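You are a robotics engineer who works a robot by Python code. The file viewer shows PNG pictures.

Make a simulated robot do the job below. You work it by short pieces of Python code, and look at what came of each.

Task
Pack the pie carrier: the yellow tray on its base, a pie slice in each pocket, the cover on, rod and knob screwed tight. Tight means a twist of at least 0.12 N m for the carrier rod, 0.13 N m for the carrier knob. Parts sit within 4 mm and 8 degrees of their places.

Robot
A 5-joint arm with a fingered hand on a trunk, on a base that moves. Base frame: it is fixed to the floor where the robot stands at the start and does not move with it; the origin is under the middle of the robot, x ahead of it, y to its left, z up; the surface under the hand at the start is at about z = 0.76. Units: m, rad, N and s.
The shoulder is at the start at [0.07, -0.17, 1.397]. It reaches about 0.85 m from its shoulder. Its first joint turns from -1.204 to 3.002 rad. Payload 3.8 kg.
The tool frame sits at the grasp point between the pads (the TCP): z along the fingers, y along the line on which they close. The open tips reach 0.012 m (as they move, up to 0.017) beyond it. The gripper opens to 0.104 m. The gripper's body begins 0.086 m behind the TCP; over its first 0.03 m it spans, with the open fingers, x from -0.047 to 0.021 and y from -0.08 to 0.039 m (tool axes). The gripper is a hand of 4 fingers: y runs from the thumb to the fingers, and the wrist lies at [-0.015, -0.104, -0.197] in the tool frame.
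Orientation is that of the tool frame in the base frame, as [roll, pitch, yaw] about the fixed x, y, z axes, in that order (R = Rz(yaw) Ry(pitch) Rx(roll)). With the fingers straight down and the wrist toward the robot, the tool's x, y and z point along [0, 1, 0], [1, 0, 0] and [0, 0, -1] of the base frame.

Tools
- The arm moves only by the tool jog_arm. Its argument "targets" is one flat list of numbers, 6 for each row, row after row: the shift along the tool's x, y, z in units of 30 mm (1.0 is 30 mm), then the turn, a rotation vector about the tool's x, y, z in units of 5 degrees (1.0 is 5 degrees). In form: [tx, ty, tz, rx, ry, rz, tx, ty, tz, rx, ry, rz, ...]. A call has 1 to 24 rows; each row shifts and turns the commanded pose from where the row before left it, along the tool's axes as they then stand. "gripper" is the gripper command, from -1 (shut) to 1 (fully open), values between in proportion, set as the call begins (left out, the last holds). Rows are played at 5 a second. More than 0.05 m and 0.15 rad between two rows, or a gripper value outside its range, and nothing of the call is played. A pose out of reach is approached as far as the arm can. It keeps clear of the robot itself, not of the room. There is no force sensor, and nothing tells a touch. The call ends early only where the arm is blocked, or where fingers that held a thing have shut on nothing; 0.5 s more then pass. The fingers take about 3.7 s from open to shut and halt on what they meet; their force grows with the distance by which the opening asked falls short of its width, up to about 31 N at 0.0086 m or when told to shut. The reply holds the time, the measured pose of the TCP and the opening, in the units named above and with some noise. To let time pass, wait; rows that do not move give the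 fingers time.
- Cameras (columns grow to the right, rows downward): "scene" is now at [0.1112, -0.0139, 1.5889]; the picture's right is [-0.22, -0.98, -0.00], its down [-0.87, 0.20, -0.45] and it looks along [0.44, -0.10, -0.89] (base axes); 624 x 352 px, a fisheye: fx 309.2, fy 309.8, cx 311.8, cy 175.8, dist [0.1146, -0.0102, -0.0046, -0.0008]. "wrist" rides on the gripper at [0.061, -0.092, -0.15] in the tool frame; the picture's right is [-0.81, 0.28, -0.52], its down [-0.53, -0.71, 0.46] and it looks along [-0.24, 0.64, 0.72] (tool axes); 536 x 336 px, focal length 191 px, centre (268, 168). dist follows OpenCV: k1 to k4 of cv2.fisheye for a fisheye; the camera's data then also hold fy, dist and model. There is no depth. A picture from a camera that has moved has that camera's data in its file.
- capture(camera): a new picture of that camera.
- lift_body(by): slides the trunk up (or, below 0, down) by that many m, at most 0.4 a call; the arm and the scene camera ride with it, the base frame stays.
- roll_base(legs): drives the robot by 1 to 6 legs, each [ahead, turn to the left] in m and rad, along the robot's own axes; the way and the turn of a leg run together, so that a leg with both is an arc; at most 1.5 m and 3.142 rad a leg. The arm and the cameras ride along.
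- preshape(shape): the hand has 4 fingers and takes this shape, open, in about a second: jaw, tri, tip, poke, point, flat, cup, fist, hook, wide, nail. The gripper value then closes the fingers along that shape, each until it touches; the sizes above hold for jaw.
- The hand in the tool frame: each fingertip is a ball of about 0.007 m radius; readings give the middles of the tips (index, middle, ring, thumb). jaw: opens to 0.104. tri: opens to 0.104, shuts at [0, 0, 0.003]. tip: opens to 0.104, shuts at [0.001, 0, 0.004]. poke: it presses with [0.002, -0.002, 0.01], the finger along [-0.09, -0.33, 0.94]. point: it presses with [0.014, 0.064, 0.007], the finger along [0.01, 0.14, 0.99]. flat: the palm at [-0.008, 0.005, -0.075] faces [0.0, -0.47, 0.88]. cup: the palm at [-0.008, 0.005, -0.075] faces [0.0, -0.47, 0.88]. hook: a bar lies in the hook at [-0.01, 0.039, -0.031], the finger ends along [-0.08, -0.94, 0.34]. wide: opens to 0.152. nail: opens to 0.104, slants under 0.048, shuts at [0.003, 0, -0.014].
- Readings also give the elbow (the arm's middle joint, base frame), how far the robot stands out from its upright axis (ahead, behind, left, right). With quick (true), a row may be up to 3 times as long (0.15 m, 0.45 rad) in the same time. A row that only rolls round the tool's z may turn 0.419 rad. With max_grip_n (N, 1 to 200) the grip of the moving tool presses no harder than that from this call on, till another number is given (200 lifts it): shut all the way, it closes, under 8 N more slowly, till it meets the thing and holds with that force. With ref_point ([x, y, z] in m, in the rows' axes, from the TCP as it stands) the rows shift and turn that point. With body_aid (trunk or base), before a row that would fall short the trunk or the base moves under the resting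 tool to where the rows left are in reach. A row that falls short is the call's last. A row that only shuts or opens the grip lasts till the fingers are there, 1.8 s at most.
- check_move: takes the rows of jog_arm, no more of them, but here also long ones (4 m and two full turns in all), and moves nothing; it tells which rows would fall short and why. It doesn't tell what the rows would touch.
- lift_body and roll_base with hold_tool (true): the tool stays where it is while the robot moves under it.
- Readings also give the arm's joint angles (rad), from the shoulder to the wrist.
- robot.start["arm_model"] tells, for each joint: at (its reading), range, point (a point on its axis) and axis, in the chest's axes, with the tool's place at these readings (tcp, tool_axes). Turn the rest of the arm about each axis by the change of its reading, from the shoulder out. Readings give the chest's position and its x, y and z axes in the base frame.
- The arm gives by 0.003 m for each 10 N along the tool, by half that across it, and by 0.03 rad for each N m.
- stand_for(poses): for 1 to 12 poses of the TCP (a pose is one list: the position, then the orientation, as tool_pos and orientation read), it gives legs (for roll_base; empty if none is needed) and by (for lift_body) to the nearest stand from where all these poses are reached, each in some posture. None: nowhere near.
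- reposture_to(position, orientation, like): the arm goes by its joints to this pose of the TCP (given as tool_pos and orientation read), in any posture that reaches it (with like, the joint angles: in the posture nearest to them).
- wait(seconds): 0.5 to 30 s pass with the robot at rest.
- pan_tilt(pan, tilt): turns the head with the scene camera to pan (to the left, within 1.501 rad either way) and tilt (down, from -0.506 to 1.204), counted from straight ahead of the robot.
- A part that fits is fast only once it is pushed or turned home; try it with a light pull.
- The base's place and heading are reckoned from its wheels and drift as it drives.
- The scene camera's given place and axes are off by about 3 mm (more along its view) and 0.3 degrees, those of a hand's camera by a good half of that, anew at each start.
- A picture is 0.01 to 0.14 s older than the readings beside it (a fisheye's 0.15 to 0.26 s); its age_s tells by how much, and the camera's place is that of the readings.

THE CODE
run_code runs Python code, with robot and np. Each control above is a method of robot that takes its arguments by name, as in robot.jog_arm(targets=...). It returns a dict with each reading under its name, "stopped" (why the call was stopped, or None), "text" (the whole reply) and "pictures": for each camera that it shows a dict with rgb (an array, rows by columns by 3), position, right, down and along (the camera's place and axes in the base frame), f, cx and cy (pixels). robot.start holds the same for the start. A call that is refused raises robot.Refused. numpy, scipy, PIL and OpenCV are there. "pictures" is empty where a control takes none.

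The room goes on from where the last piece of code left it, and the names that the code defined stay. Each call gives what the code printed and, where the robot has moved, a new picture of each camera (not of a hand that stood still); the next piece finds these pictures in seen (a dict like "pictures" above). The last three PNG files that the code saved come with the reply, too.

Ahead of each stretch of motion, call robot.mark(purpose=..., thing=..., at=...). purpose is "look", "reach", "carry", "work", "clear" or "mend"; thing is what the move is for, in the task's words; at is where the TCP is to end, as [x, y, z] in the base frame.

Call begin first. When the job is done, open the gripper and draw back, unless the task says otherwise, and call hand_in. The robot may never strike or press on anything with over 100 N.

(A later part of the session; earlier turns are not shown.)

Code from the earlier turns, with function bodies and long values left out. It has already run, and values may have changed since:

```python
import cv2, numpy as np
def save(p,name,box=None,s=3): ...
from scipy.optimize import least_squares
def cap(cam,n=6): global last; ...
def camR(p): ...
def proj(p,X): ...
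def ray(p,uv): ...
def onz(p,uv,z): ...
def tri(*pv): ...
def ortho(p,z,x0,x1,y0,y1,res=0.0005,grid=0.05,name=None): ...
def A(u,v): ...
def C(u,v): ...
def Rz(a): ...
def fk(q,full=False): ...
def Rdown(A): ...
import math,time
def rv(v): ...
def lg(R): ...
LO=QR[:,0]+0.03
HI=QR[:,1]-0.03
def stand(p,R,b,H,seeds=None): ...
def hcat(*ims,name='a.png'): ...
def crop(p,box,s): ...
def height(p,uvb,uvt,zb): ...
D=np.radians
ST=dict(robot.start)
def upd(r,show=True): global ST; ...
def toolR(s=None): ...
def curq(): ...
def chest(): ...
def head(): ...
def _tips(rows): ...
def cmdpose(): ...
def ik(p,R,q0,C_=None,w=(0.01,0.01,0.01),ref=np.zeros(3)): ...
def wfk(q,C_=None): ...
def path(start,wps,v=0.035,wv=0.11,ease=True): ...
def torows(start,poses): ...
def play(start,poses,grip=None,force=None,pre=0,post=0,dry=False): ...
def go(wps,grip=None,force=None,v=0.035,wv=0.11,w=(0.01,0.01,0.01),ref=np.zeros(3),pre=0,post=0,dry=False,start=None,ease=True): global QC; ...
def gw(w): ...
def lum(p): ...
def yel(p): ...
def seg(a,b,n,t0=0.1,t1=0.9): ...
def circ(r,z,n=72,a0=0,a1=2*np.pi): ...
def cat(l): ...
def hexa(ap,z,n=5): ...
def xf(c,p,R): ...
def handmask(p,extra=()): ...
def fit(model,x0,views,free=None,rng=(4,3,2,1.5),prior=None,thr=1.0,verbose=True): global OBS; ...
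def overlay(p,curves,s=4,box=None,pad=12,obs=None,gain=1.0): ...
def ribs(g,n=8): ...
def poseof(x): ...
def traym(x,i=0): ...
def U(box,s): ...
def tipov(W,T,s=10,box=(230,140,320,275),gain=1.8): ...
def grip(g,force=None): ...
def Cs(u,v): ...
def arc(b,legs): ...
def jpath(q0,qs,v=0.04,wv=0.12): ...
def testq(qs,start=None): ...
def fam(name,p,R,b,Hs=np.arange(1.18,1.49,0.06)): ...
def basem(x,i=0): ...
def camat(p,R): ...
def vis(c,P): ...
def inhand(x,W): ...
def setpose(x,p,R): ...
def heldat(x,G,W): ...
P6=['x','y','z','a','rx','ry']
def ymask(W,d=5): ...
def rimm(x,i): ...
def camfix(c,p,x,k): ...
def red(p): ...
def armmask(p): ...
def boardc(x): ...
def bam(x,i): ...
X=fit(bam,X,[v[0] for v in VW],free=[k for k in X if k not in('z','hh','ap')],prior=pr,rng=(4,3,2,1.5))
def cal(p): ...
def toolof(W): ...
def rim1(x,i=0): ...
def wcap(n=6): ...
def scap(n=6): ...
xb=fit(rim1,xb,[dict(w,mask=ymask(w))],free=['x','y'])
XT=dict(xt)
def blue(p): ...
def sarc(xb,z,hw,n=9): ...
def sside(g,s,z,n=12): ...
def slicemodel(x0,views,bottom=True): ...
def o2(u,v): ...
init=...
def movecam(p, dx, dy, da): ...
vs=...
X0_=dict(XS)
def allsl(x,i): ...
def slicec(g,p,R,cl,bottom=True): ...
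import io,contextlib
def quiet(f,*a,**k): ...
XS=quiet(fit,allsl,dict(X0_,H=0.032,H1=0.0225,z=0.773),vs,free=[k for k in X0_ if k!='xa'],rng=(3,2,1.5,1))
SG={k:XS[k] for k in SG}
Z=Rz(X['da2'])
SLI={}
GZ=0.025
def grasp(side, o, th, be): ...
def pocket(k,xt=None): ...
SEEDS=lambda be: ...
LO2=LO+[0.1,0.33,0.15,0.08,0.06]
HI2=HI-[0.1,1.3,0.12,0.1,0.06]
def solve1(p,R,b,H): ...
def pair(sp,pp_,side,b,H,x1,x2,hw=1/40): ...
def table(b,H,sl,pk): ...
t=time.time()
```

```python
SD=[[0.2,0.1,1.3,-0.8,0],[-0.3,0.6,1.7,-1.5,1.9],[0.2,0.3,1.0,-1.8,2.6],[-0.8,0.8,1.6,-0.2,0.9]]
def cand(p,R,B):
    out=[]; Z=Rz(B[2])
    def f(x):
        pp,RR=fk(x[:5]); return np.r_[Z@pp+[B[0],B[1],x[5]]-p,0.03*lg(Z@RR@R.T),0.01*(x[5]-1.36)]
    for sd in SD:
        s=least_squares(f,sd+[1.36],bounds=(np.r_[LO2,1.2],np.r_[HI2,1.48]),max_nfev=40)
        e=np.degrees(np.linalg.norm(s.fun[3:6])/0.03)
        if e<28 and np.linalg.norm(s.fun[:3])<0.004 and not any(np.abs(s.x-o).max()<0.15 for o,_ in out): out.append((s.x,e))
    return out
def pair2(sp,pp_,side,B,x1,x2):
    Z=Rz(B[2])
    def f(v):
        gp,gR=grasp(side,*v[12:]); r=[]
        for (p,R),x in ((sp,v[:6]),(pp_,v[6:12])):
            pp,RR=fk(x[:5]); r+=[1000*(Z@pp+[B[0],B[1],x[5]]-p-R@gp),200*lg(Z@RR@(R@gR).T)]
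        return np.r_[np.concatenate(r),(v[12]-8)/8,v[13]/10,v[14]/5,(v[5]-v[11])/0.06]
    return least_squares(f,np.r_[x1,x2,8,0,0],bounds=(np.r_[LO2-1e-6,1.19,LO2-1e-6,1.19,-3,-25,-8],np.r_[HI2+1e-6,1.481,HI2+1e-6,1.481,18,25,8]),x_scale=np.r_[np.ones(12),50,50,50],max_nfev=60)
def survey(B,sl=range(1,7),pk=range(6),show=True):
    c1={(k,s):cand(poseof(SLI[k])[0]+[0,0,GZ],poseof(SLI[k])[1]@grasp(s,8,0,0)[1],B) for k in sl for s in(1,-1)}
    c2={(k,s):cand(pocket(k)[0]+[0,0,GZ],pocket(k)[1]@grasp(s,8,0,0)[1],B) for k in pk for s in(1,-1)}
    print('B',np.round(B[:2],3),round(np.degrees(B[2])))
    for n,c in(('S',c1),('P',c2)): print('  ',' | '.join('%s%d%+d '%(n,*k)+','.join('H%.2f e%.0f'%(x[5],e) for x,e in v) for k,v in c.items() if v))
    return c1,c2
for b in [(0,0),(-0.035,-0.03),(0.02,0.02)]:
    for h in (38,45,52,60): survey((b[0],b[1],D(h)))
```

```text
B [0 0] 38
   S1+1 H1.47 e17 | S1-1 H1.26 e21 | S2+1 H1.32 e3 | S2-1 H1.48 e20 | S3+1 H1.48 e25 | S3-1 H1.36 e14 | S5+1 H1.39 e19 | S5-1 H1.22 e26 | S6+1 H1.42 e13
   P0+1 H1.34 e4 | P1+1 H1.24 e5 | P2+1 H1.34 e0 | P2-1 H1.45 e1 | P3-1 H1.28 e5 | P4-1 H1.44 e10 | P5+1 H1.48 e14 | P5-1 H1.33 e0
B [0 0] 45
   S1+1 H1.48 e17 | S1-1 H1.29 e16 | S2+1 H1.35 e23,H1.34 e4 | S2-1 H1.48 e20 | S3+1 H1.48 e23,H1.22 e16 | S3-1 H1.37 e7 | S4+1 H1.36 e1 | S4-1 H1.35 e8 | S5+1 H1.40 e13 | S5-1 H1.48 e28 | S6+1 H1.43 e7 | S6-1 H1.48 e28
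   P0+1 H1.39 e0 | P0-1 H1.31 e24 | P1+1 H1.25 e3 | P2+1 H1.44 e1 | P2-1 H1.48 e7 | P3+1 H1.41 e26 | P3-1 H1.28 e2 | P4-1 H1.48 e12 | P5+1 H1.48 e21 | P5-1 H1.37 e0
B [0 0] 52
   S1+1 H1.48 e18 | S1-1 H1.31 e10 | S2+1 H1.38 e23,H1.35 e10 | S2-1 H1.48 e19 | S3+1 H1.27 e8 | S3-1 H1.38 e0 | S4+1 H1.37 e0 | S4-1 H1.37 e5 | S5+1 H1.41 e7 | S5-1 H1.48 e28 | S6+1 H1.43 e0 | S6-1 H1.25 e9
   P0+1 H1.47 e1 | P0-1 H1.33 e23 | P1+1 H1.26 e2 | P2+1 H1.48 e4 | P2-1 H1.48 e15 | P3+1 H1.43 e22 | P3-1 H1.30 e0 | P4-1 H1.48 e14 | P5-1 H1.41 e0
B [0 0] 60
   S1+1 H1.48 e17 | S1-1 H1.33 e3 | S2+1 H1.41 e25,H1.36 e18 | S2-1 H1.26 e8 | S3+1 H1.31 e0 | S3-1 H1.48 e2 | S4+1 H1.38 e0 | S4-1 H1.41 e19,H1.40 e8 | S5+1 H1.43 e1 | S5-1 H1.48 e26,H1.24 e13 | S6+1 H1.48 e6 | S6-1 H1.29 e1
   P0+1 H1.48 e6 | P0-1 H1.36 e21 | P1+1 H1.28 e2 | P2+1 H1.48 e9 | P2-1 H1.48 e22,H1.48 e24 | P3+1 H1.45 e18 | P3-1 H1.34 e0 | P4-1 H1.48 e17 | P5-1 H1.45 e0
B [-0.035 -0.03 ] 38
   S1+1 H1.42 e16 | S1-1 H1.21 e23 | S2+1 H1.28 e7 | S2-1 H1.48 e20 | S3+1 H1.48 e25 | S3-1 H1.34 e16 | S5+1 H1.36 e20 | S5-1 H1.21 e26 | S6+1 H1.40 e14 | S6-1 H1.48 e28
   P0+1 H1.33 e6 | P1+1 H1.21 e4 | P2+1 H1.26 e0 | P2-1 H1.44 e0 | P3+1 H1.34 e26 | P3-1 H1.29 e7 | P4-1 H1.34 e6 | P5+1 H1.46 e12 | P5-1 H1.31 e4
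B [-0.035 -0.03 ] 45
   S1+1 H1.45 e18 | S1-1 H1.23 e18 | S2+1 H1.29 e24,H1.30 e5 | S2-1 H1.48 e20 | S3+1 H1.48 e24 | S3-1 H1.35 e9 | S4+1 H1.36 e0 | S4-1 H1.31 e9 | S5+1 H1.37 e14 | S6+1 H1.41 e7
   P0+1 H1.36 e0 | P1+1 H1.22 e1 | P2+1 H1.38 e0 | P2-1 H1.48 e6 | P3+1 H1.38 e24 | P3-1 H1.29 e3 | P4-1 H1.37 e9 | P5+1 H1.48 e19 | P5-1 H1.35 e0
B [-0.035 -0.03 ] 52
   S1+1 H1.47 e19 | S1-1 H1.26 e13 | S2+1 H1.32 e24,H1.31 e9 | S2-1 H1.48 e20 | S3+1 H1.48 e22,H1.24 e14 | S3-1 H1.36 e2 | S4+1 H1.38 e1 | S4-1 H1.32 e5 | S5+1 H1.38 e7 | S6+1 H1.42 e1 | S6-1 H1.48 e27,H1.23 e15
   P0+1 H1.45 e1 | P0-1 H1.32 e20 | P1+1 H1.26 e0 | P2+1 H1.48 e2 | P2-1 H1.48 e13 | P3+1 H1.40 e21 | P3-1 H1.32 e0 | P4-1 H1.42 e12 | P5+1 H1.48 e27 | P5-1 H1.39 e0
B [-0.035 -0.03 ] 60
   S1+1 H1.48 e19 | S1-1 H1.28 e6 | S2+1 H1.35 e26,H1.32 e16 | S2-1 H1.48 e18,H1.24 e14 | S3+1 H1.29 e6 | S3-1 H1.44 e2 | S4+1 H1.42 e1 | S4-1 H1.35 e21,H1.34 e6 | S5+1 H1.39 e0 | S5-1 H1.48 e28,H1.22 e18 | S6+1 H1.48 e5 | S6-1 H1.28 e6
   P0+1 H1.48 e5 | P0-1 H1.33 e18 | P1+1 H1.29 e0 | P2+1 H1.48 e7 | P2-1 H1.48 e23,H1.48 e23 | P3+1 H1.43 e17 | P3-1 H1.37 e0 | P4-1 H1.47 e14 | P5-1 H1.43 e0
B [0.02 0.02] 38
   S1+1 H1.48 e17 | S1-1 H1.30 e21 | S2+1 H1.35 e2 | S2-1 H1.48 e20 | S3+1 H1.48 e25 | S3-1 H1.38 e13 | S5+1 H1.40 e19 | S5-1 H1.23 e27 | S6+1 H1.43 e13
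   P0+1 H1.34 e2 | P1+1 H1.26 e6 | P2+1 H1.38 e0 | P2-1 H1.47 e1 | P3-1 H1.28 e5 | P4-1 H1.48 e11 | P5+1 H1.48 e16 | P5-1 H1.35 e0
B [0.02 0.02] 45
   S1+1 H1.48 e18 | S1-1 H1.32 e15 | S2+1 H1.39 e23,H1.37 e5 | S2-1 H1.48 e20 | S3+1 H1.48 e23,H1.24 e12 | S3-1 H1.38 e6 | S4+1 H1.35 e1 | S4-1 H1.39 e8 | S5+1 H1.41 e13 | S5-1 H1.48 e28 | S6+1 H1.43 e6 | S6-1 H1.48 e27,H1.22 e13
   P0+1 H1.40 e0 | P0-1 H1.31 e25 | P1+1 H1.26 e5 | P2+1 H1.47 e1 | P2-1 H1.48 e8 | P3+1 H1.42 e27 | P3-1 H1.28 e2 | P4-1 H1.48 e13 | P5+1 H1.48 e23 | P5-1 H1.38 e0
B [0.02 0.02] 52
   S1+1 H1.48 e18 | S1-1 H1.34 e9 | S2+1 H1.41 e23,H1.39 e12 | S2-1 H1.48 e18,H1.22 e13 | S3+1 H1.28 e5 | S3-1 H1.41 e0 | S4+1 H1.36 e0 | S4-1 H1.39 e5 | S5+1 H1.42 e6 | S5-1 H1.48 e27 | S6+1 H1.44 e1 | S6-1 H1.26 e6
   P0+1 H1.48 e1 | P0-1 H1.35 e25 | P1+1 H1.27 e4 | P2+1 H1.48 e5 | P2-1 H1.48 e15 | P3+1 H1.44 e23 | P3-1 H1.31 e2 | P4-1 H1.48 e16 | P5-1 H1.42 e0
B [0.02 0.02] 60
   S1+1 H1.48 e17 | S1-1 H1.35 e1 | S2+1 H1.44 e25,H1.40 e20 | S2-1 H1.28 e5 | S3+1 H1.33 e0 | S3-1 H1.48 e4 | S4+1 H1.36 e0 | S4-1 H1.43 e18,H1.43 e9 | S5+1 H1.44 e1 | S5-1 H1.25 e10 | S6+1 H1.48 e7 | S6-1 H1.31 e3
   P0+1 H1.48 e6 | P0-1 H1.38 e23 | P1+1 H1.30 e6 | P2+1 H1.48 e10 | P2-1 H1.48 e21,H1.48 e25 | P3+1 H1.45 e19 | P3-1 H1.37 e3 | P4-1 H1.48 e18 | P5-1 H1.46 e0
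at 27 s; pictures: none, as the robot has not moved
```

```python
def best(k,j,s,B):
    c1=cand(poseof(SLI[k])[0]+[0,0,GZ],poseof(SLI[k])[1]@grasp(s,8,0,0)[1],B); c2=cand(pocket(j)[0]+[0,0,GZ],pocket(j)[1]@grasp(s,8,0,0)[1],B)
    o=[pair2(poseof(SLI[k]),pocket(j),s,B,a,b) for a,_ in c1 for b,_ in c2]
    if not o: print('S%d P%d %+d h%.0f none'%(k,j,s,np.degrees(B[2]))); return
    r=min(o,key=lambda r:r.cost); print('S%d P%d %+d h%.0f cost %.2f res %.1f'%(k,j,s,np.degrees(B[2]),r.cost,np.abs(r.fun[:12]).max()),np.round(r.x[:6],2),np.round(r.x[6:12],2),np.round(r.x[12:],0)); return r
for k,j,s,hs in [(2,2,1,(33,40,45,50)),(2,0,1,(33,40,45)),(4,2,1,(40,45,50)),(3,5,-1,(45,50,56,62)),(5,0,1,(45,50,56,62)),(6,0,1,(45,50)),(1,3,-1,(50,56,62)),(4,1,1,(50,56,62)),(3,1,1,(50,56,62)),(6,3,-1,(56,62))]:
    for h in hs: best(k,j,s,(0,0,D(h)))
```

```text
S2 P2 +1 h33 cost 30.45 res 4.9 [ 0.82  0.08  0.5  -1.9   2.91  1.31] [-0.87  0.73  2.36 -0.9   0.67  1.27] [11. -5.  3.]
S2 P2 +1 h40 cost 0.09 res 0.0 [ 0.76  0.17  0.5  -1.88  2.91  1.33] [-0.92  0.69  2.08 -0.56  0.72  1.34] [ 7. -1.  2.]
S2 P2 +1 h45 cost 0.28 res 0.0 [ 0.7   0.22  0.5  -1.81  2.91  1.36] [-0.94  0.68  1.93 -0.37  0.76  1.38] [4. 2. 2.]
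S2 P2 +1 h50 cost 0.74 res 0.0 [ 0.64  0.28  0.5  -1.76  2.91  1.38] [-0.96  0.66  1.77 -0.17  0.78  1.4 ] [-0.  5.  1.]
S2 P0 +1 h33 cost 1.41 res 0.2 [ 0.78  0.07  0.5  -1.78  2.91  1.34] [-0.07  0.43  1.68 -1.9   2.01  1.35] [10. -3.  8.]
S2 P0 +1 h40 cost 0.09 res 0.0 [ 0.76  0.17  0.5  -1.87  2.91  1.33] [-0.2   0.51  1.75 -1.9   2.14  1.34] [ 7. -1.  2.]
S2 P0 +1 h45 cost 0.16 res 0.0 [ 0.73  0.23  0.5  -1.89  2.91  1.34] [-0.3   0.55  1.75 -1.83  2.25  1.35] [ 5.  2. -1.]
S4 P2 +1 h40 cost 0.43 res 0.1 [ 0.01 -0.04  1.38 -0.72  0.07  1.41] [-0.86  0.58  1.89 -0.36  0.73  1.38] [13.  5. -2.]
S4 P2 +1 h45 cost 0.00 res 0.0 [ 0.02  0.02  1.26 -0.64  0.07  1.44] [-0.79  0.47  1.66 -0.24  0.58  1.44] [8. 1. 0.]
S4 P2 +1 h50 cost 0.32 res 0.1 [ 0.07  0.09  1.08 -0.58  0.15  1.48] [-0.74  0.43  1.5  -0.22  0.6   1.48] [ 7. -0.  4.]
S3 P5 -1 h45 cost 0.58 res 0.0 [ 0.33  0.31  1.02 -1.9   2.39  1.38] [-0.94  0.97  1.57 -0.07  0.83  1.39] [ 4. -7.  3.]
S3 P5 -1 h50 cost 0.09 res 0.0 [ 0.24  0.35  1.06 -1.85  2.47  1.39] [-0.94  0.9   1.39  0.17  0.85  1.4 ] [ 7. -2.  1.]
S3 P5 -1 h56 cost 0.04 res 0.0 [ 0.22  0.38  0.87 -1.67  2.55  1.44] [-0.89  0.79  1.14  0.41  0.84  1.43] [ 8.  1. -1.]
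S3 P5 -1 h62 cost 0.33 res 0.0 [ 0.3   0.39  0.5  -1.42  2.61  1.48] [-0.81  0.68  0.85  0.64  0.81  1.45] [ 9.  3. -3.]
S5 P0 +1 h45 cost 2.17 res 0.1 [ 0.6   0.09  0.5  -1.8   2.62  1.41] [ 0.13  0.4   0.8  -1.53  2.09  1.48] [ 15. -15.  -1.]
S5 P0 +1 h50 cost 2.21 res 0.1 [ 0.58  0.14  0.5  -1.84  2.63  1.41] [ 0.05  0.43  0.84 -1.55  2.16  1.48] [ 12. -13.  -5.]
S5 P0 +1 h56 cost 3.50 res 0.3 [ 0.53  0.21  0.55 -1.9   2.53  1.41] [-0.04  0.46  0.88 -1.54  2.13  1.48] [  4. -15.  -8.]
S5 P0 +1 h62 cost 21.30 res 3.3 [ 0.35  0.24  0.79 -1.9   2.91  1.42] [-0.28  0.47  1.09 -1.48  2.61  1.48] [13.  4. -8.]
S6 P0 +1 h45 cost 0.35 res 0.0 [ 0.26  0.14  0.95 -1.84  2.7   1.44] [-0.07  0.43  1.2  -1.62  2.17  1.45] [11. -7.  0.]
S6 P0 +1 h50 cost 0.08 res 0.0 [ 0.24  0.17  0.82 -1.7   2.77  1.47] [-0.13  0.44  1.11 -1.46  2.28  1.48] [ 9. -3. -0.]
S1 P3 -1 h50 cost 6.42 res 0.4 [ 0.8   0.24  0.55 -1.9   2.59  1.3 ] [-0.57  0.37  1.53 -1.39  2.31  1.48] [-2. -7.  6.]
S1 P3 -1 h56 cost 2.21 res 0.2 [ 0.65  0.31  0.7  -1.86  2.58  1.33] [-0.81  0.45  1.79 -1.39  2.46  1.43] [ 4. -2.  6.]
S1 P3 -1 h62 cost 0.09 res 0.0 [ 0.6   0.39  0.68 -1.86  2.58  1.34] [-1.02  0.55  2.06 -1.54  2.66  1.36] [8. 0. 1.]
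S4 P1 +1 h50 cost 0.08 res 0.0 [-0.03  0.14  2.   -1.37  0.19  1.26] [-0.77  0.85  2.36 -1.63  1.88  1.26] [ 9. -2.  2.]
S4 P1 +1 h56 cost 0.05 res 0.0 [-0.13  0.27  2.04 -1.31  0.37  1.26] [-0.91  0.94  2.36 -1.63  2.1   1.26] [ 9. -3. -0.]
S4 P1 +1 h62 cost 0.09 res 0.0 [-0.23  0.4   2.02 -1.23  0.56  1.28] [-1.02  0.96  2.29 -1.56  2.26  1.28] [ 9. -4. -0.]
S3 P1 +1 h50 cost 123.95 res 7.4 [-0.79  1.24  2.06 -0.56  1.13  1.25] [-0.62  0.76  2.36 -1.9   1.82  1.24] [18. -7. -3.]
S3 P1 +1 h56 cost 0.52 res 0.0 [-0.87  1.24  1.91 -0.4   1.11  1.28] [-0.81  0.86  2.36 -1.77  1.97  1.25] [11. -7. -2.]
S3 P1 +1 h62 cost 0.18 res 0.0 [-0.95  1.22  1.77 -0.24  1.2   1.32] [-1.01  0.92  2.23 -1.47  2.23  1.3 ] [ 9. -3.  2.]
S6 P3 -1 h56 cost 0.55 res 0.0 [-0.97  1.24  2.08 -0.23  0.87  1.27] [-0.96  0.61  2.28 -1.9   2.56  1.29] [ 7. -2. -5.]
S6 P3 -1 h62 cost 0.24 res 0.0 [-1.01  1.15  1.97 -0.18  0.86  1.3 ] [-1.02  0.56  2.13 -1.67  2.66  1.34] [ 7. -1. -2.]
at 27 s; pictures: none, as the robot has not moved
```

```python
robot.mark(purpose='clear',thing='yellow tray',at=[0.41,-0.13,0.87])
st=cmdpose()
go([(st[0]+[0,0,0.003],st[1])],start=st,grip=gw(0.06),post=3,w=(0.01,0.01,0.004))
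W13=wcap()
go([([0.409,-0.155,0.83],Rdown(D(16))),([0.415,-0.12,0.87],Rdown(D(16)))],w=(0.01,0.01,0.002),v=0.025)
W14=wcap();S14=scap();T14=dict(ST)
XT=fit(traym,dict(XT,rx=0,ry=0),[W14],free=P6)
xb=fit(rim1,xb,[dict(W14,mask=ymask(W14))],free=['x','y','z'])
hcat(overlay(W14,traym(XT)+rim1(xb),5,gain=1.3),crop(W14,(205,185,285,265),10))
```

```text
ik max err 0.0000 m 0.1 deg; end [-0. -0. -0.] q [-0.7053  0.6245  1.8599 -0.5835  0.8366]
rows 5 max 0.002 0.001 every row is in reach
t 28.1 tcp [0.4091, -0.1538, 0.8008] A 16.6 z [-0.001 -0.    -1.   ] w 0.0617 q [-0.703  0.623  1.857 -0.583  0.833] chest [0.0001, -0.0001, 1.3758] h 32.98
ik max err 0.0000 m 1.6 deg; end [-0.  -0.2 -1.4] q [-0.7173  0.7065  2.1368 -0.8645  0.9418]
rows 5 max 0.022 0.025 every row is in reach
t 29.4 tcp [0.416, -0.1203, 0.87] A 14.5 z [ 0.005  0.    -1.   ] w 0.0603 q [-0.716  0.703  2.133 -0.862  0.941] chest [0.0003, -0.0001, 1.3758] h 32.97
x=0.4108(0.0001)  y=-0.1551(0.0001)  z=0.7834(0.0002)  a=14.7488(0.0558)  rx=0.0056(0.0020)  ry=0.0048(0.0030)
  n/rms [(42, 0.5), (75, 0.29), (6, 0.25)]
x=0.4089(0.0001)  y=-0.1553(0.0001)  z=0.7708(0.0003)
  n/rms [(58, 0.16)]
at 29 s; pictures: scene, wrist, a.png
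```

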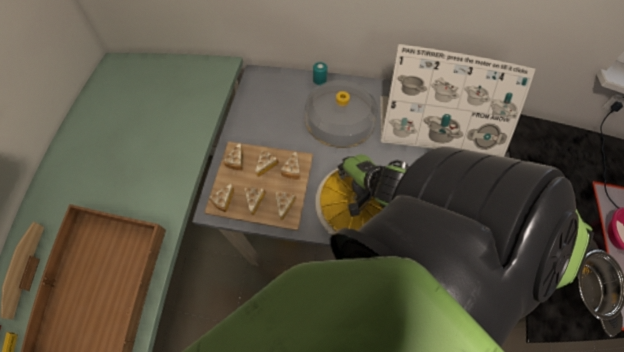

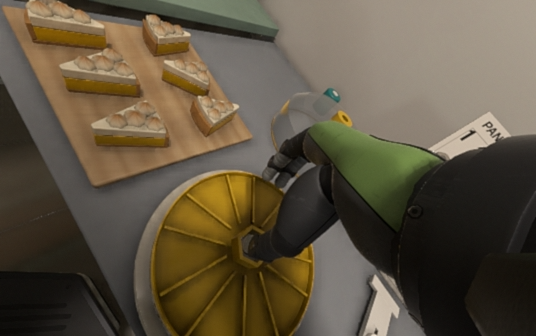

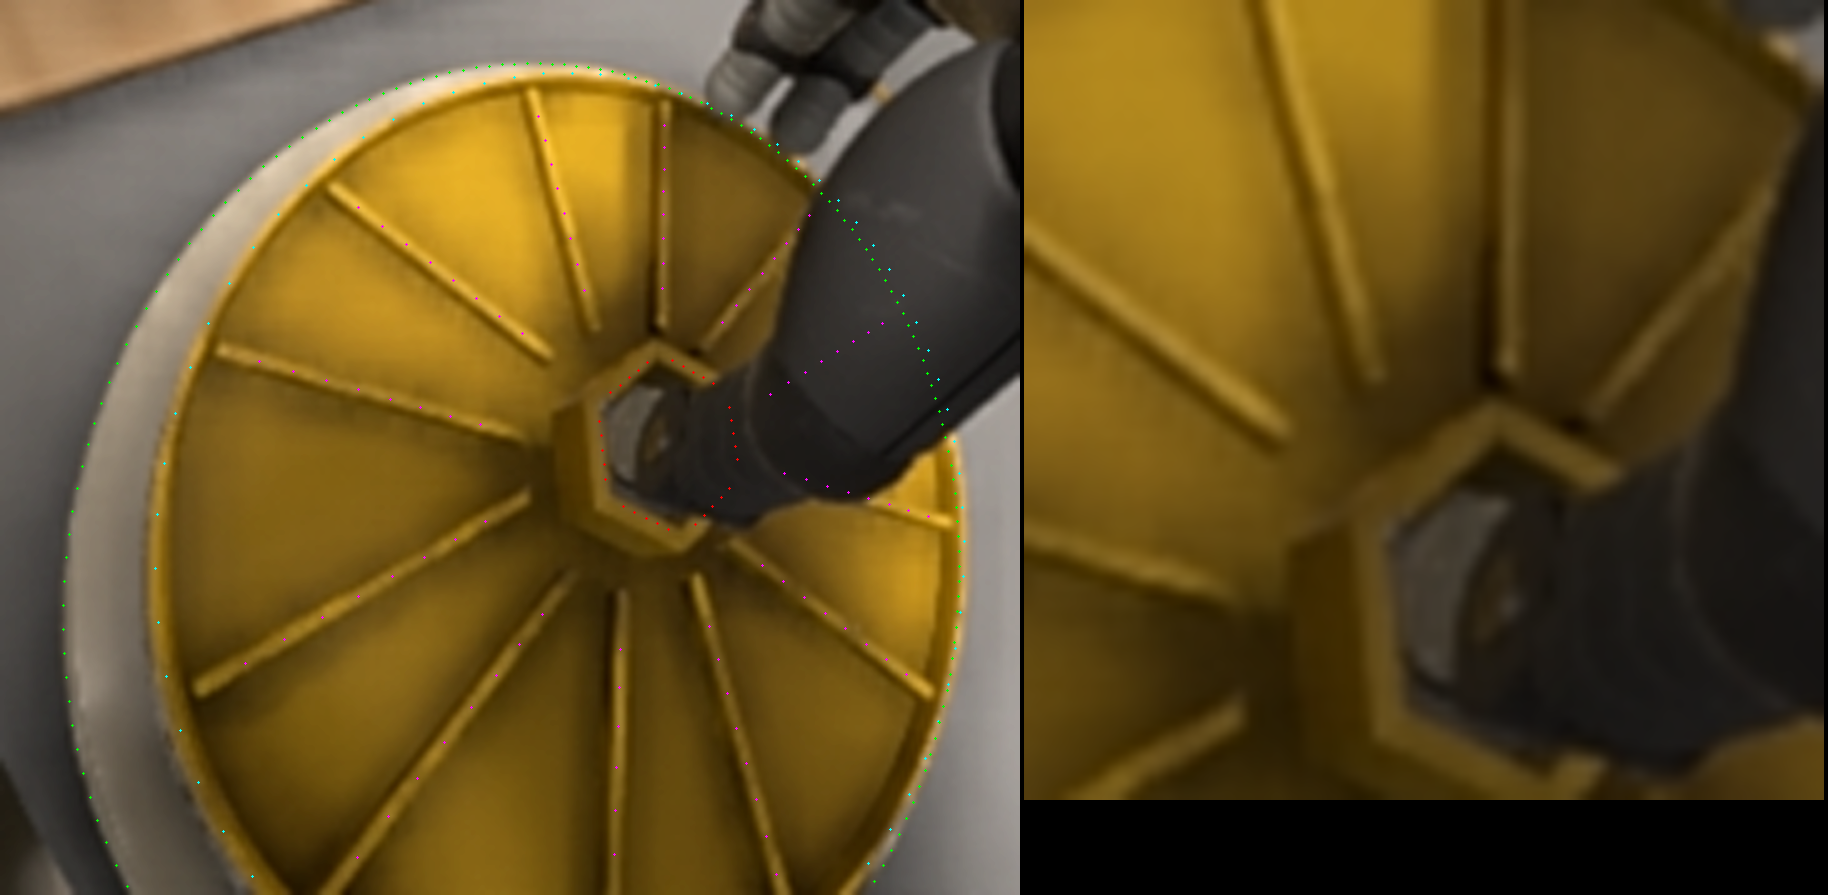

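```python
XT.update(x=0.4095,y=-0.1552,z=0.783,rx=0,ry=0)
def pairH(k,j,side,h,H1,H2=None,b=None,show=True):
    H2=H2 or H1; b=chest()[0][:2] if b is None else b; Z=Rz(h); sp=poseof(SLI[k]); pp_=pocket(j); B=(b[0],b[1],h)
    def f(v):
        gp,gR=grasp(side,*v[10:]); r=[]
        for (p,R),x,H in ((sp,v[:5],H1),(pp_,v[5:10],H2)):
            pp,RR=fk(x); r+=[1000*(Z@pp+[b[0],b[1],H]-p-R@gp),100*lg(Z@RR@(R@gR).T)]
        return np.r_[np.concatenate(r),(v[10]-8)/8,v[11]/10,v[12]/5]
    c1=cand(sp[0]+[0,0,GZ],sp[1]@grasp(side,8,0,0)[1],B); c2=cand(pp_[0]+[0,0,GZ],pp_[1]@grasp(side,8,0,0)[1],B)
    r=min([least_squares(f,np.r_[a[:5],c[:5],8,0,0],bounds=(np.r_[LO2-1e-6,LO2-1e-6,-3,-25,-8],np.r_[HI2+1e-6,HI2+1e-6,18,25,8]),x_scale=np.r_[np.ones(10),50,50,50],max_nfev=60) for a,_ in c1 for c,_ in c2],key=lambda r:r.cost)
    if show: print('S%d P%d %+d h%.1f H%.3f %.3f cost %.2f res %.1f'%(k,j,side,np.degrees(h),H1,H2,r.cost,np.abs(r.fun[:12]).max()),np.round(r.x[:5],2),np.round(r.x[5:10],2),np.round(r.x[10:],1))
    return r.x
for h in (42,44,46):
    for H in (1.376,1.40): pairH(4,2,1,D(h),H); pairH(3,5,-1,D(h),H)
    for H in (1.376,1.35): pairH(2,0,1,D(h),H)
```

```text
S4 P2 +1 h42.0 H1.376 1.376 cost 0.02 res 0.0 [ 0.   -0.02  1.53 -0.9  -0.  ] [-0.89  0.62  1.94 -0.43  0.69] [7.4 1.  0.7]
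S3 P5 -1 h42.0 H1.376 1.376 cost 1.94 res 0.4 [ 0.42  0.28  0.91 -1.9   2.18] [-0.91  0.96  1.69 -0.24  0.62] [  9.3 -15.4   5.5]
S4 P2 +1 h42.0 H1.400 1.400 cost 0.03 res 0.0 [ 0.   -0.02  1.44 -0.78  0.  ] [-0.85  0.55  1.84 -0.34  0.63] [ 7.7  1.2 -0.9]
S3 P5 -1 h42.0 H1.400 1.400 cost 1.48 res 0.1 [ 0.51  0.27  0.66 -1.78  2.35] [-0.82  0.84  1.6  -0.23  0.65] [  0.4 -13.    2.9]
S2 P0 +1 h42.0 H1.376 1.376 cost 6.41 res 2.1 [ 0.69  0.18  0.5  -1.72  2.91] [-0.27  0.51  1.68 -1.71  2.19] [4.1 1.8 4.9]
S2 P0 +1 h42.0 H1.350 1.350 cost 1.68 res 1.1 [ 0.73  0.19  0.5  -1.82  2.91] [-0.25  0.53  1.75 -1.84  2.19] [5.3 0.9 2. ]
S4 P2 +1 h44.0 H1.376 1.376 cost 0.22 res 0.1 [ 0.01  0.01  1.54 -0.96  0.03] [-0.91  0.64  1.96 -0.48  0.74] [7.1 0.4 3.2]
S3 P5 -1 h44.0 H1.376 1.376 cost 2.16 res 0.5 [ 0.34  0.31  1.03 -1.9   2.16] [-0.96  1.01  1.65 -0.13  0.65] [ 13.9 -13.2   5.9]
S4 P2 +1 h44.0 H1.400 1.400 cost 0.06 res 0.0 [ 0.01  0.01  1.45 -0.84  0.04] [-0.87  0.57  1.85 -0.39  0.67] [7.4 0.7 1.6]
S3 P5 -1 h44.0 H1.400 1.400 cost 0.93 res 0.1 [ 0.43  0.29  0.79 -1.81  2.37] [-0.86  0.88  1.56 -0.13  0.72] [  2.2 -10.2   2.7]
S2 P0 +1 h44.0 H1.376 1.376 cost 5.79 res 2.1 [ 0.68  0.21  0.5  -1.73  2.91] [-0.31  0.53  1.7  -1.7   2.23] [3.  2.7 3.6]
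S2 P0 +1 h44.0 H1.350 1.350 cost 1.80 res 1.1 [ 0.72  0.21  0.5  -1.83  2.91] [-0.29  0.55  1.76 -1.83  2.23] [4.3 1.8 0.6]
S4 P2 +1 h46.0 H1.376 1.376 cost 0.66 res 0.2 [ 0.02  0.04  1.55 -1.02  0.07] [-0.93  0.67  1.97 -0.53  0.78] [ 7.  -0.3  5.6]
S3 P5 -1 h46.0 H1.376 1.376 cost 1.17 res 0.4 [ 0.26  0.33  1.15 -1.9   2.29] [-1.    1.04  1.59 -0.01  0.81] [12.1 -7.1  5.1]
S4 P2 +1 h46.0 H1.400 1.400 cost 0.34 res 0.1 [ 0.01  0.04  1.46 -0.9   0.07] [-0.88  0.59  1.87 -0.44  0.71] [7.2 0.  4. ]
S3 P5 -1 h46.0 H1.400 1.400 cost 0.53 res 0.1 [ 0.36  0.31  0.9  -1.82  2.4 ] [-0.9   0.9   1.51 -0.04  0.78] [ 4.  -7.4  2.5]
S2 P0 +1 h46.0 H1.376 1.376 cost 5.06 res 2.0 [ 0.67  0.23  0.5  -1.74  2.91] [-0.35  0.55  1.71 -1.68  2.28] [1.9 3.6 2.3]
S2 P0 +1 h46.0 H1.350 1.350 cost 1.87 res 1.1 [ 0.71  0.24  0.5  -1.85  2.91] [-0.34  0.57  1.77 -1.82  2.28] [ 3.4  2.7 -0.9]
at 29 s; pictures: none, as the robot has not moved
```

```python
def azim(R): return math.atan2(R[1,1],R[0,1])
def ikreg(p,R,qr,wr=0.004,w=0.02):
    Cp,CR=chest()
    def f(q):
        pp,RR=fk(q); return np.r_[CR@pp+Cp-p,w*lg(CR@RR@R.T),wr*(q-qr)]
    return least_squares(f,np.clip(qr,LO+2e-2,HI-2e-2),bounds=(LO+0.01,HI-0.01)).x
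def transit(q0,q1,bump=0.01,n=24,wr=0.02,w=0.05):
    (p0,R0),(p1,R1)=wfk(q0),wfk(q1); us=np.linspace(0,1,n+1); Q=[q0+u*(q1-q0) for u in us]
    az=np.unwrap([azim(wfk(q)[1]) for q in Q]); t0=Rz(-az[0])@R0; t1=Rz(-az[-1])@R1; out=[]
    for u,q in list(zip(us,Q))[1:-1]:
        R=Rz(az[0]+u*(az[-1]-az[0]))@t0@rv(u*lg(t0.T@t1))
        out.append(ikreg(p0+u*(p1-p0)+[0,0,bump*np.sin(np.pi*u)],R,q,wr,w))
    return out+[q1]
def line(q0,p1,R1,n=4,w=(0.01,0.01,0.01),ref=np.zeros(3)):
    p0,R0=wfk(q0); q=q0; out=[]
    for u in np.linspace(0,1,n+1)[1:]:
        q,ep,er=ik(p0+u*(p1-p0),R0@rv(u*lg(R0.T@R1)),q,w=w,ref=ref); out.append(q)
    print('  line end err mm',np.round(ep*1000,1),'deg',np.round(np.degrees(er),1))
    return out
def qcmd(st):
    return ik(st[0],st[1],curq(),w=(0.2,0.2,0.2))[0]
def goq(st,q0,qs,v=0.04,wv=0.135,**kw):
    global QC
    Q=jpath(q0,qs,v,wv); P=[wfk(q) for q in Q]
    print('  z %.3f..%.3f maxtilt %.0f'%(min(p[2] for p,_ in P),max(p[2] for p,_ in P),max(np.degrees(np.arccos(-R[2,2])) for _,R in P)),'elbow zmin %.2f'%min(fk(q,True)[2][2][2]+chest()[0][2] for q in Q))
    if kw.get('dry'):
        for q,(p,R) in zip(Q,P): print('   ',np.round(p,3),'A %.0f tilt %.0f'%(np.degrees(azim(R)),np.degrees(np.arccos(-R[2,2]))),np.round(q,2))
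    else: QC=Q[-1]
    return play(st,P,**kw)
def gpose(x,side,g):
    p,R=poseof(x); gp,gR=grasp(side,*g); return p+R@gp,R@gR
def fitslice(x,W,free=('x','y','a'),bottom=True,rng=(5,3,2,1.2),prior=None):
    x=quiet(fit,slicemodel(x,[W],bottom),x,[W],free=list(free),rng=rng,prior=prior); return x
def sov(W,x,s=7,extra=(),bottom=True): return overlay(W,slicemodel(x,[W],bottom)(x)+list(extra),s,pad=22,gain=1.3)
def approach(k,j,side,H2=None,dry=False,open_=0.06):
    global PL,WH
    v=pairH(k,j,side,head(),chest()[0][2],H2); PL=dict(k=k,j=j,side=side,v=v,H2=H2)
    p,R=gpose(SLI[k],side,v[10:]); qh=ik(p+[0,0,0.05],R,v[:5])[0]
    robot.mark(purpose='reach',thing='pie slice',at=[float(a) for a in p])
    st=cmdpose(); q0=qcmd(st)
    goq(st,q0,transit(q0,qh),grip=gw(open_),dry=dry)
    if dry: return
    WH=wcap(); old=SLI[k]; SLI[k]=fitslice(SLI[k],WH); print('moved by',SLI[k]['x']-old['x'],SLI[k]['y']-old['y']); fitslice(SLI[k],WH,'xyza')
    hcat(sov(WH,SLI[k]))
def drift(da):
    for x in list(SLI.values())+[XT]:
        p=Rz(da)@[x['x'],x['y'],0]; x.update(x=p[0],y=p[1],a=x['a']+np.degrees(da))
robot.mark(purpose='reach',thing='pie slice',at=[0.457,0.217,0.80])
upd(robot.roll_base(legs=[[0,float(D(45.5)-head())]]))
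W15=wcap();S15=scap()
for k in (3,5,6):
    n=fitslice(SLI[k],W15); print(n['x']-SLI[k]['x'],n['y']-SLI[k]['y'])
approach(4,2,1,dry=True)
```

```text
t 30.8 tcp [0.4313, -0.0259, 0.8699] A 27.3 z [ 0.003  0.    -1.   ] w 0.0603 q [-0.716  0.705  2.133 -0.862  0.942] chest [0.0004, -0.0003, 1.3758] h 45.71
x=0.5291(0.0002)  y=0.0176(0.0004)  a=-19.6202(0.8741)
-0.0015345701146820545 0.0005639531543487862
x=0.4499(0.0002)  y=0.1307(0.0001)  a=169.9345(0.2699)
0.00010782640548628875 0.0007583484034248966
x=0.4264(0.0002)  y=0.0494(0.0001)  a=163.9991(0.2304)
0.0004365344153515749 0.0005875594281252866
S4 P2 +1 h45.7 H1.376 1.376 cost 0.58 res 0.1 [ 0.02  0.04  1.55 -1.01  0.06] [-0.93  0.66  1.97 -0.52  0.78] [ 7.  -0.2  5.3]
  z 0.850..0.872 maxtilt 5 elbow zmin 1.04
    [ 0.434 -0.008  0.871] A 28 tilt 1 [-0.66  0.64  2.14 -0.89  0.86]
    [0.437 0.028 0.872] A 29 tilt 2 [-0.55  0.5   2.13 -0.96  0.68]
    [0.441 0.064 0.872] A 31 tilt 2 [-0.44  0.38  2.1  -1.04  0.52]
    [0.445 0.101 0.869] A 33 tilt 2 [-0.32  0.27  2.05 -1.11  0.38]
    [0.448 0.136 0.865] A 35 tilt 2 [-0.21  0.19  1.97 -1.16  0.27]
    [0.452 0.172 0.859] A 38 tilt 3 [-0.11  0.11  1.88 -1.18  0.17]
    [0.455 0.208 0.852] A 41 tilt 5 [-0.02  0.06  1.77 -1.19  0.09]
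    [0.456 0.218 0.85 ] A 42 tilt 5 [ 0.01  0.04  1.73 -1.19  0.07]
rows 8 max 0.036 0.062 every row is in reach
at 31 s; pictures: scene, wrist
```

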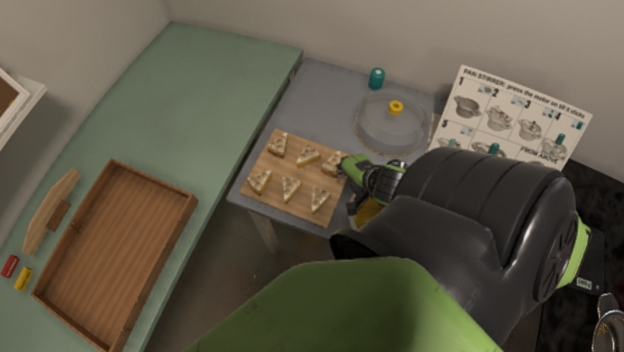

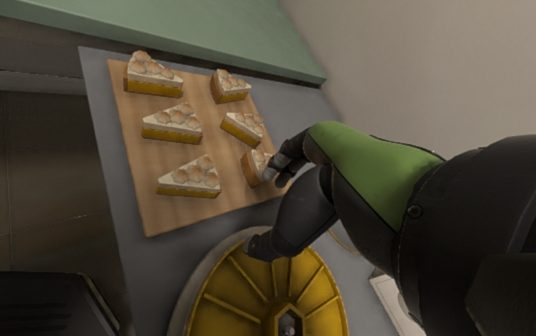

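```python
drift(0.0013)
print(quiet(fit,traym,XT,[W15],free=['x','y','z','a'])['x'])
approach(4,2,1)
hcat(np.clip(crop(W15,(255,290,325,336),14)*1.8,0,255).astype(np.uint8),name='b.png')
```

```text
x=0.4109(0.0001)  y=-0.1545(0.0001)  z=0.7821(0.0002)  a=14.2239(0.0716)
0.41086213412922806
S4 P2 +1 h45.7 H1.376 1.376 cost 0.56 res 0.1 [ 0.02  0.04  1.55 -1.01  0.06] [-0.93  0.66  1.97 -0.52  0.78] [ 7.  -0.1  5.2]
  z 0.850..0.872 maxtilt 5 elbow zmin 1.04
rows 8 max 0.036 0.062 every row is in reach
t 32.8 tcp [0.4561, 0.2189, 0.8488] A 42.4 z [-0.067 -0.067 -0.996] w 0.0603 q [ 0.012  0.038  1.724 -1.185  0.066] chest [-0.0001, -0.0003, 1.3768] h 45.68
x=0.4579(0.0002)  y=0.2179(0.0002)  a=-38.8648(0.4816)
moved by 0.0012183049351824349 -0.00019167874345235592
x=0.4617(0.0005)  y=0.2197(0.0002)  z=0.7655(0.0012)  a=-39.1210(0.4376)
at 33 s; pictures: scene, wrist, a.png, b.png
```

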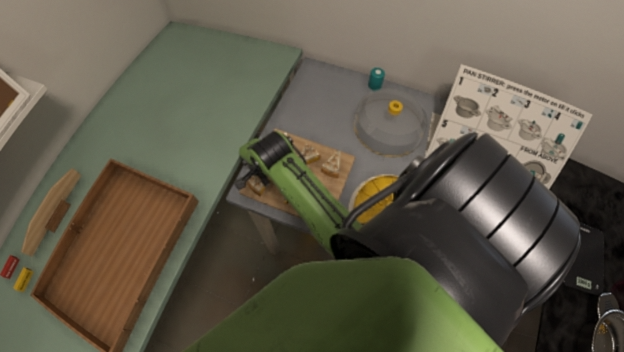

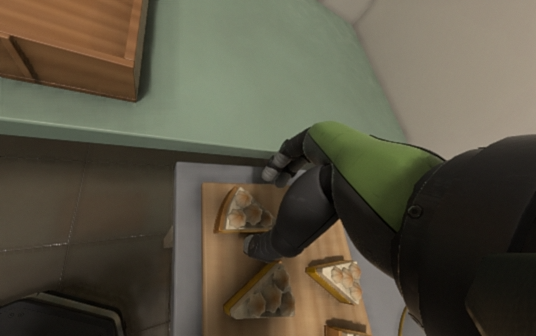

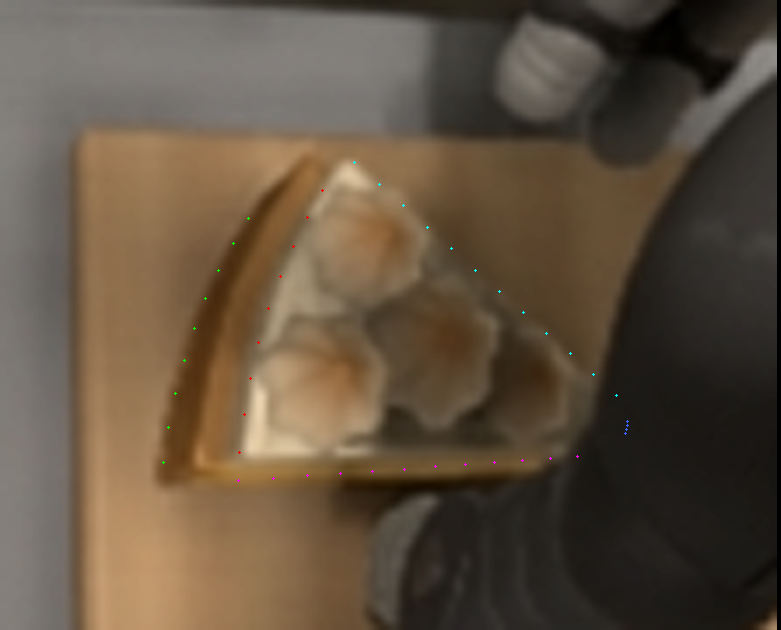

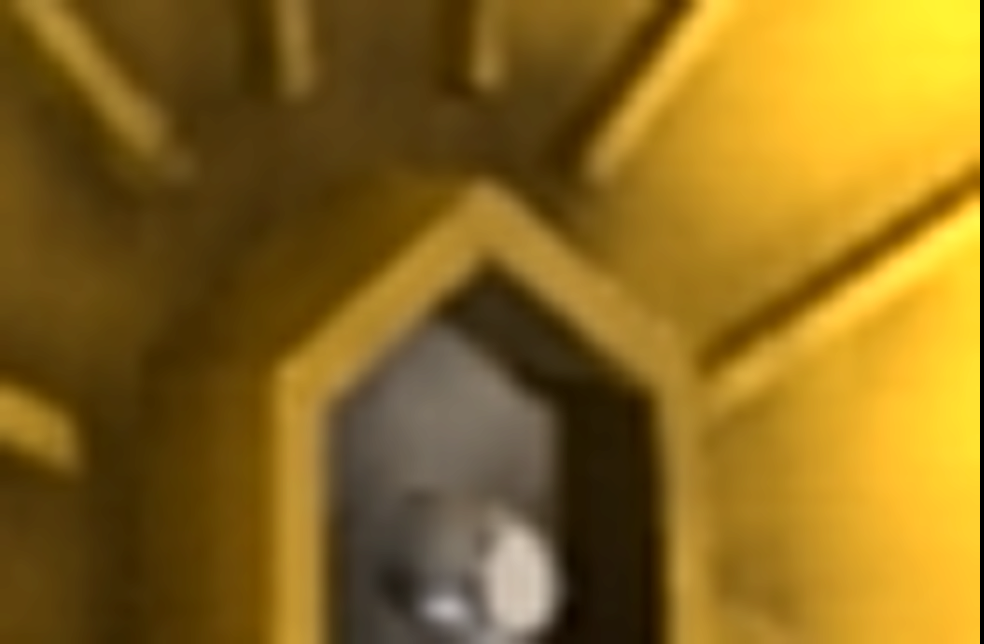

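```python
def wht(p): return -1.3*yel(p)
def slicec(g,p,R,cl,bottom=True):
    o=[]
    for s in (1,-1):
        v=(cl-[0,s*0.0185,0])@np.array([0.342,s*0.94,0])/cl[2]
        if v<0.03 or v>0.3: o.append((*sside(g,s,g['H']),'in',blue))
        if v>0.03: o.append((*sside(g,s,g['H1']),'in',wht))
        if v>0.25 and bottom: o.append((*sside(g,s,0),'out',wht))
    vb=(-0.026-cl[0])/cl[2]
    o.append((*sarc(g['xb'],g['H'] if vb<0.05 else g['H1']+0.002,0.023),'in',blue if vb<0.05 else wht))
    if vb>0.15 and bottom: o.append((*sarc(g['xc'],0,0.023),'out',blue))
    z=g['H'] if (cl[0]-0.043)/cl[2]<0.05 else g['H1']
    o.append((*seg([g['xa'],-0.001,z],[g['xa'],0.001,z],4,0,1),'in',blue))
    return [(*xf(c,p,R),c[2],c[3]) for c in o]
SLI[4]=fitslice(dict(SLI[4],x=0.457,y=0.218,a=-40.4),WH,rng=(2,1.5))
def descend(force=8):
    global WG,PL
    k=PL['k']; v=PL['v']=pairH(k,PL['j'],PL['side'],head(),chest()[0][2],PL['H2'])
    p,R=gpose(SLI[k],PL['side'],v[10:]); st=cmdpose(); q0=qcmd(st)
    qs=line(q0,p+[0,0,0.035],R,2); qs+=line(qs[-1],p,R,3)
    goq(st,q0,qs,v=0.018); WB=wcap(); print('aim',p,'at',toolof(WB)[0]); fitslice(SLI[k],WB,rng=(2,1.5))
    grip(-1,force); WG=wcap(); SLI[k]=fitslice(SLI[k],WG)
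    hcat(sov(WB,SLI[k],6),sov(WG,SLI[k],6))
descend()
```

```text
x=0.4581(0.0002)  y=0.2192(0.0002)  a=-40.5032(0.4403)
S4 P2 +1 h45.7 H1.377 1.377 cost 0.53 res 0.1 [ 0.02  0.04  1.54 -1.    0.07] [-0.92  0.66  1.97 -0.51  0.77] [ 7.  -0.1  5. ]
  line end err mm [-0.  0. -0.] deg [-0.1 -0.1 -0.1]
  line end err mm [-0.  0. -0.] deg [-0. -0. -0.]
  z 0.800..0.841 maxtilt 5 elbow zmin 1.04
rows 4 max 0.018 0.002 every row is in reach
t 34.0 tcp [0.4578, 0.2203, 0.8006] A 42.4 z [-0.068 -0.062 -0.996] w 0.0603 q [ 0.023  0.035  1.539 -1.009  0.066] chest [-0.0003, -0.0006, 1.3768] h 45.68
aim [0.4576 0.2201 0.7999] at [0.4568 0.2194 0.7999]
x=0.4580(0.0002)  y=0.2187(0.0001)  a=-41.9630(0.4212)
t 35.9 tcp [0.4573, 0.2199, 0.799] A 42.4 z [-0.067 -0.061 -0.996] w 0.034 q [ 0.023  0.037  1.538 -1.007  0.066] chest [-0.0003, -0.0005, 1.3768] h 45.68
[[0.0083, 0.0251, 0.0044], [-0.0085, 0.0212, 0.0042], [-0.0247, -0.0067, -0.0617], [0.0004, -0.0264, 0.0028]]
x=0.4565(0.0002)  y=0.2184(0.0002)  a=-42.4917(0.4003)
at 36 s; pictures: scene, wrist, a.png
```

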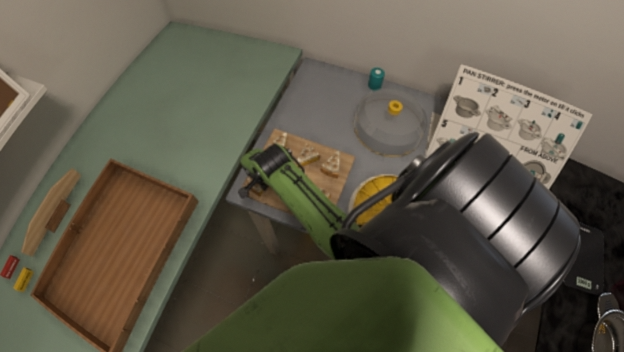

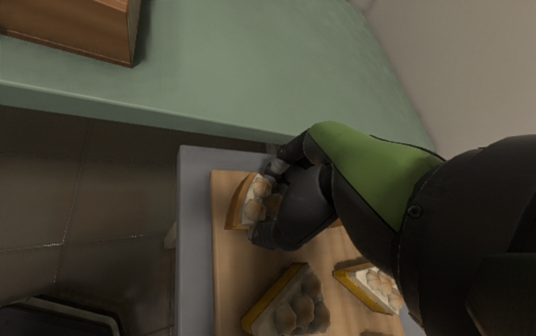

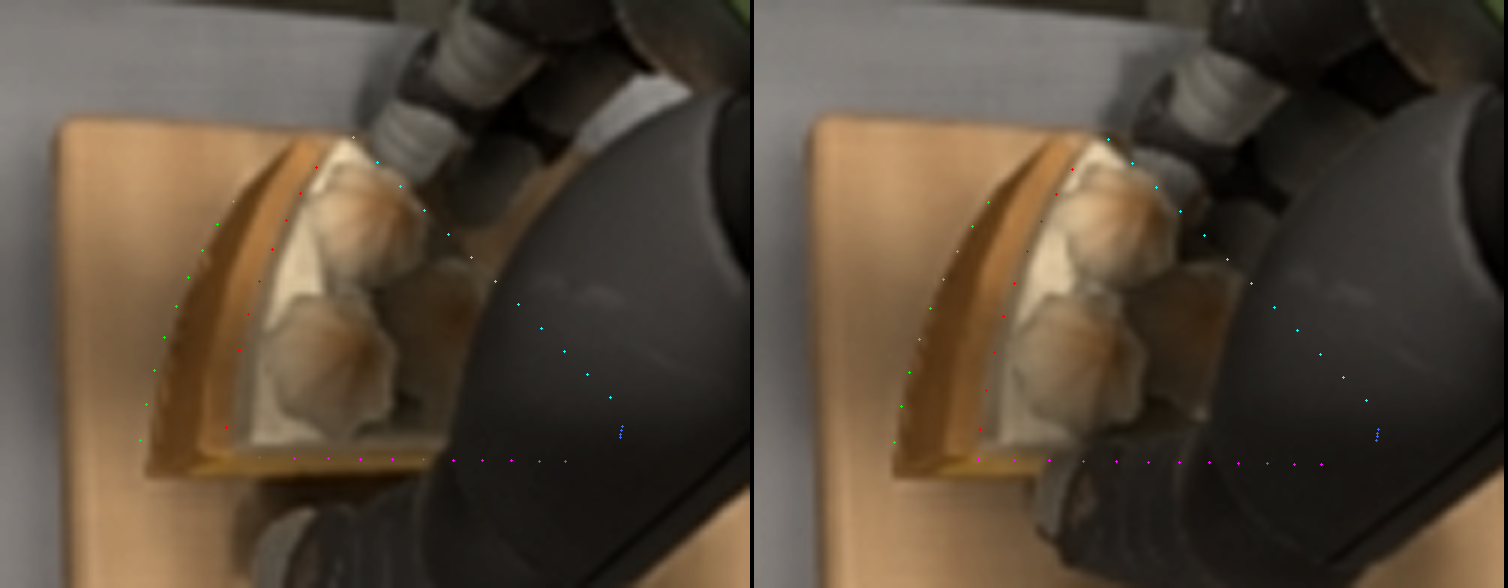

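```python
SLI[4].update(a=-41.0)
GS=inhand(SLI[4],WG); print(GS[0])
robot.mark(purpose='carry',thing='pie slice',at=[float(a) for a in pocket(2)[0]+[0,0,0.027]])
st=cmdpose(); q0=qcmd(st)
goq(st,q0,line(q0,st[0]+[0,-0.003,0.068],st[1]),v=0.022)
WL=wcap(); xl=fitslice(heldat(SLI[4],GS,WL),WL,rng=(2,1.5)); print(inhand(xl,WL)[0],ST['fingertips'])
hcat(sov(WG,SLI[4],6),sov(WL,heldat(SLI[4],GS,WL),6))
```

```text
[-0.0007  0.001   0.0261]
  line end err mm [-0.  0. -0.] deg [-0.3 -0.3 -0.2]
  z 0.809..0.868 maxtilt 5 elbow zmin 1.04
rows 5 max 0.018 0.002 every row is in reach
t 37.3 tcp [0.4571, 0.2162, 0.8674] A 42.1 z [-0.058 -0.063 -0.996] w 0.0337 q [ 0.016  0.045  1.782 -1.241  0.072] chest [-0.0002, -0.0005, 1.3768] h 45.68
x=0.4579(0.0002)  y=0.2149(0.0002)  a=-42.5101(0.4296)
[-0.0007  0.001   0.0261] [[0.0083, 0.0251, 0.0044], [-0.0085, 0.0212, 0.0042], [-0.0245, -0.005, -0.0649], [0.0004, -0.0264, 0.0028]]
at 37 s; pictures: scene, wrist, a.png
```

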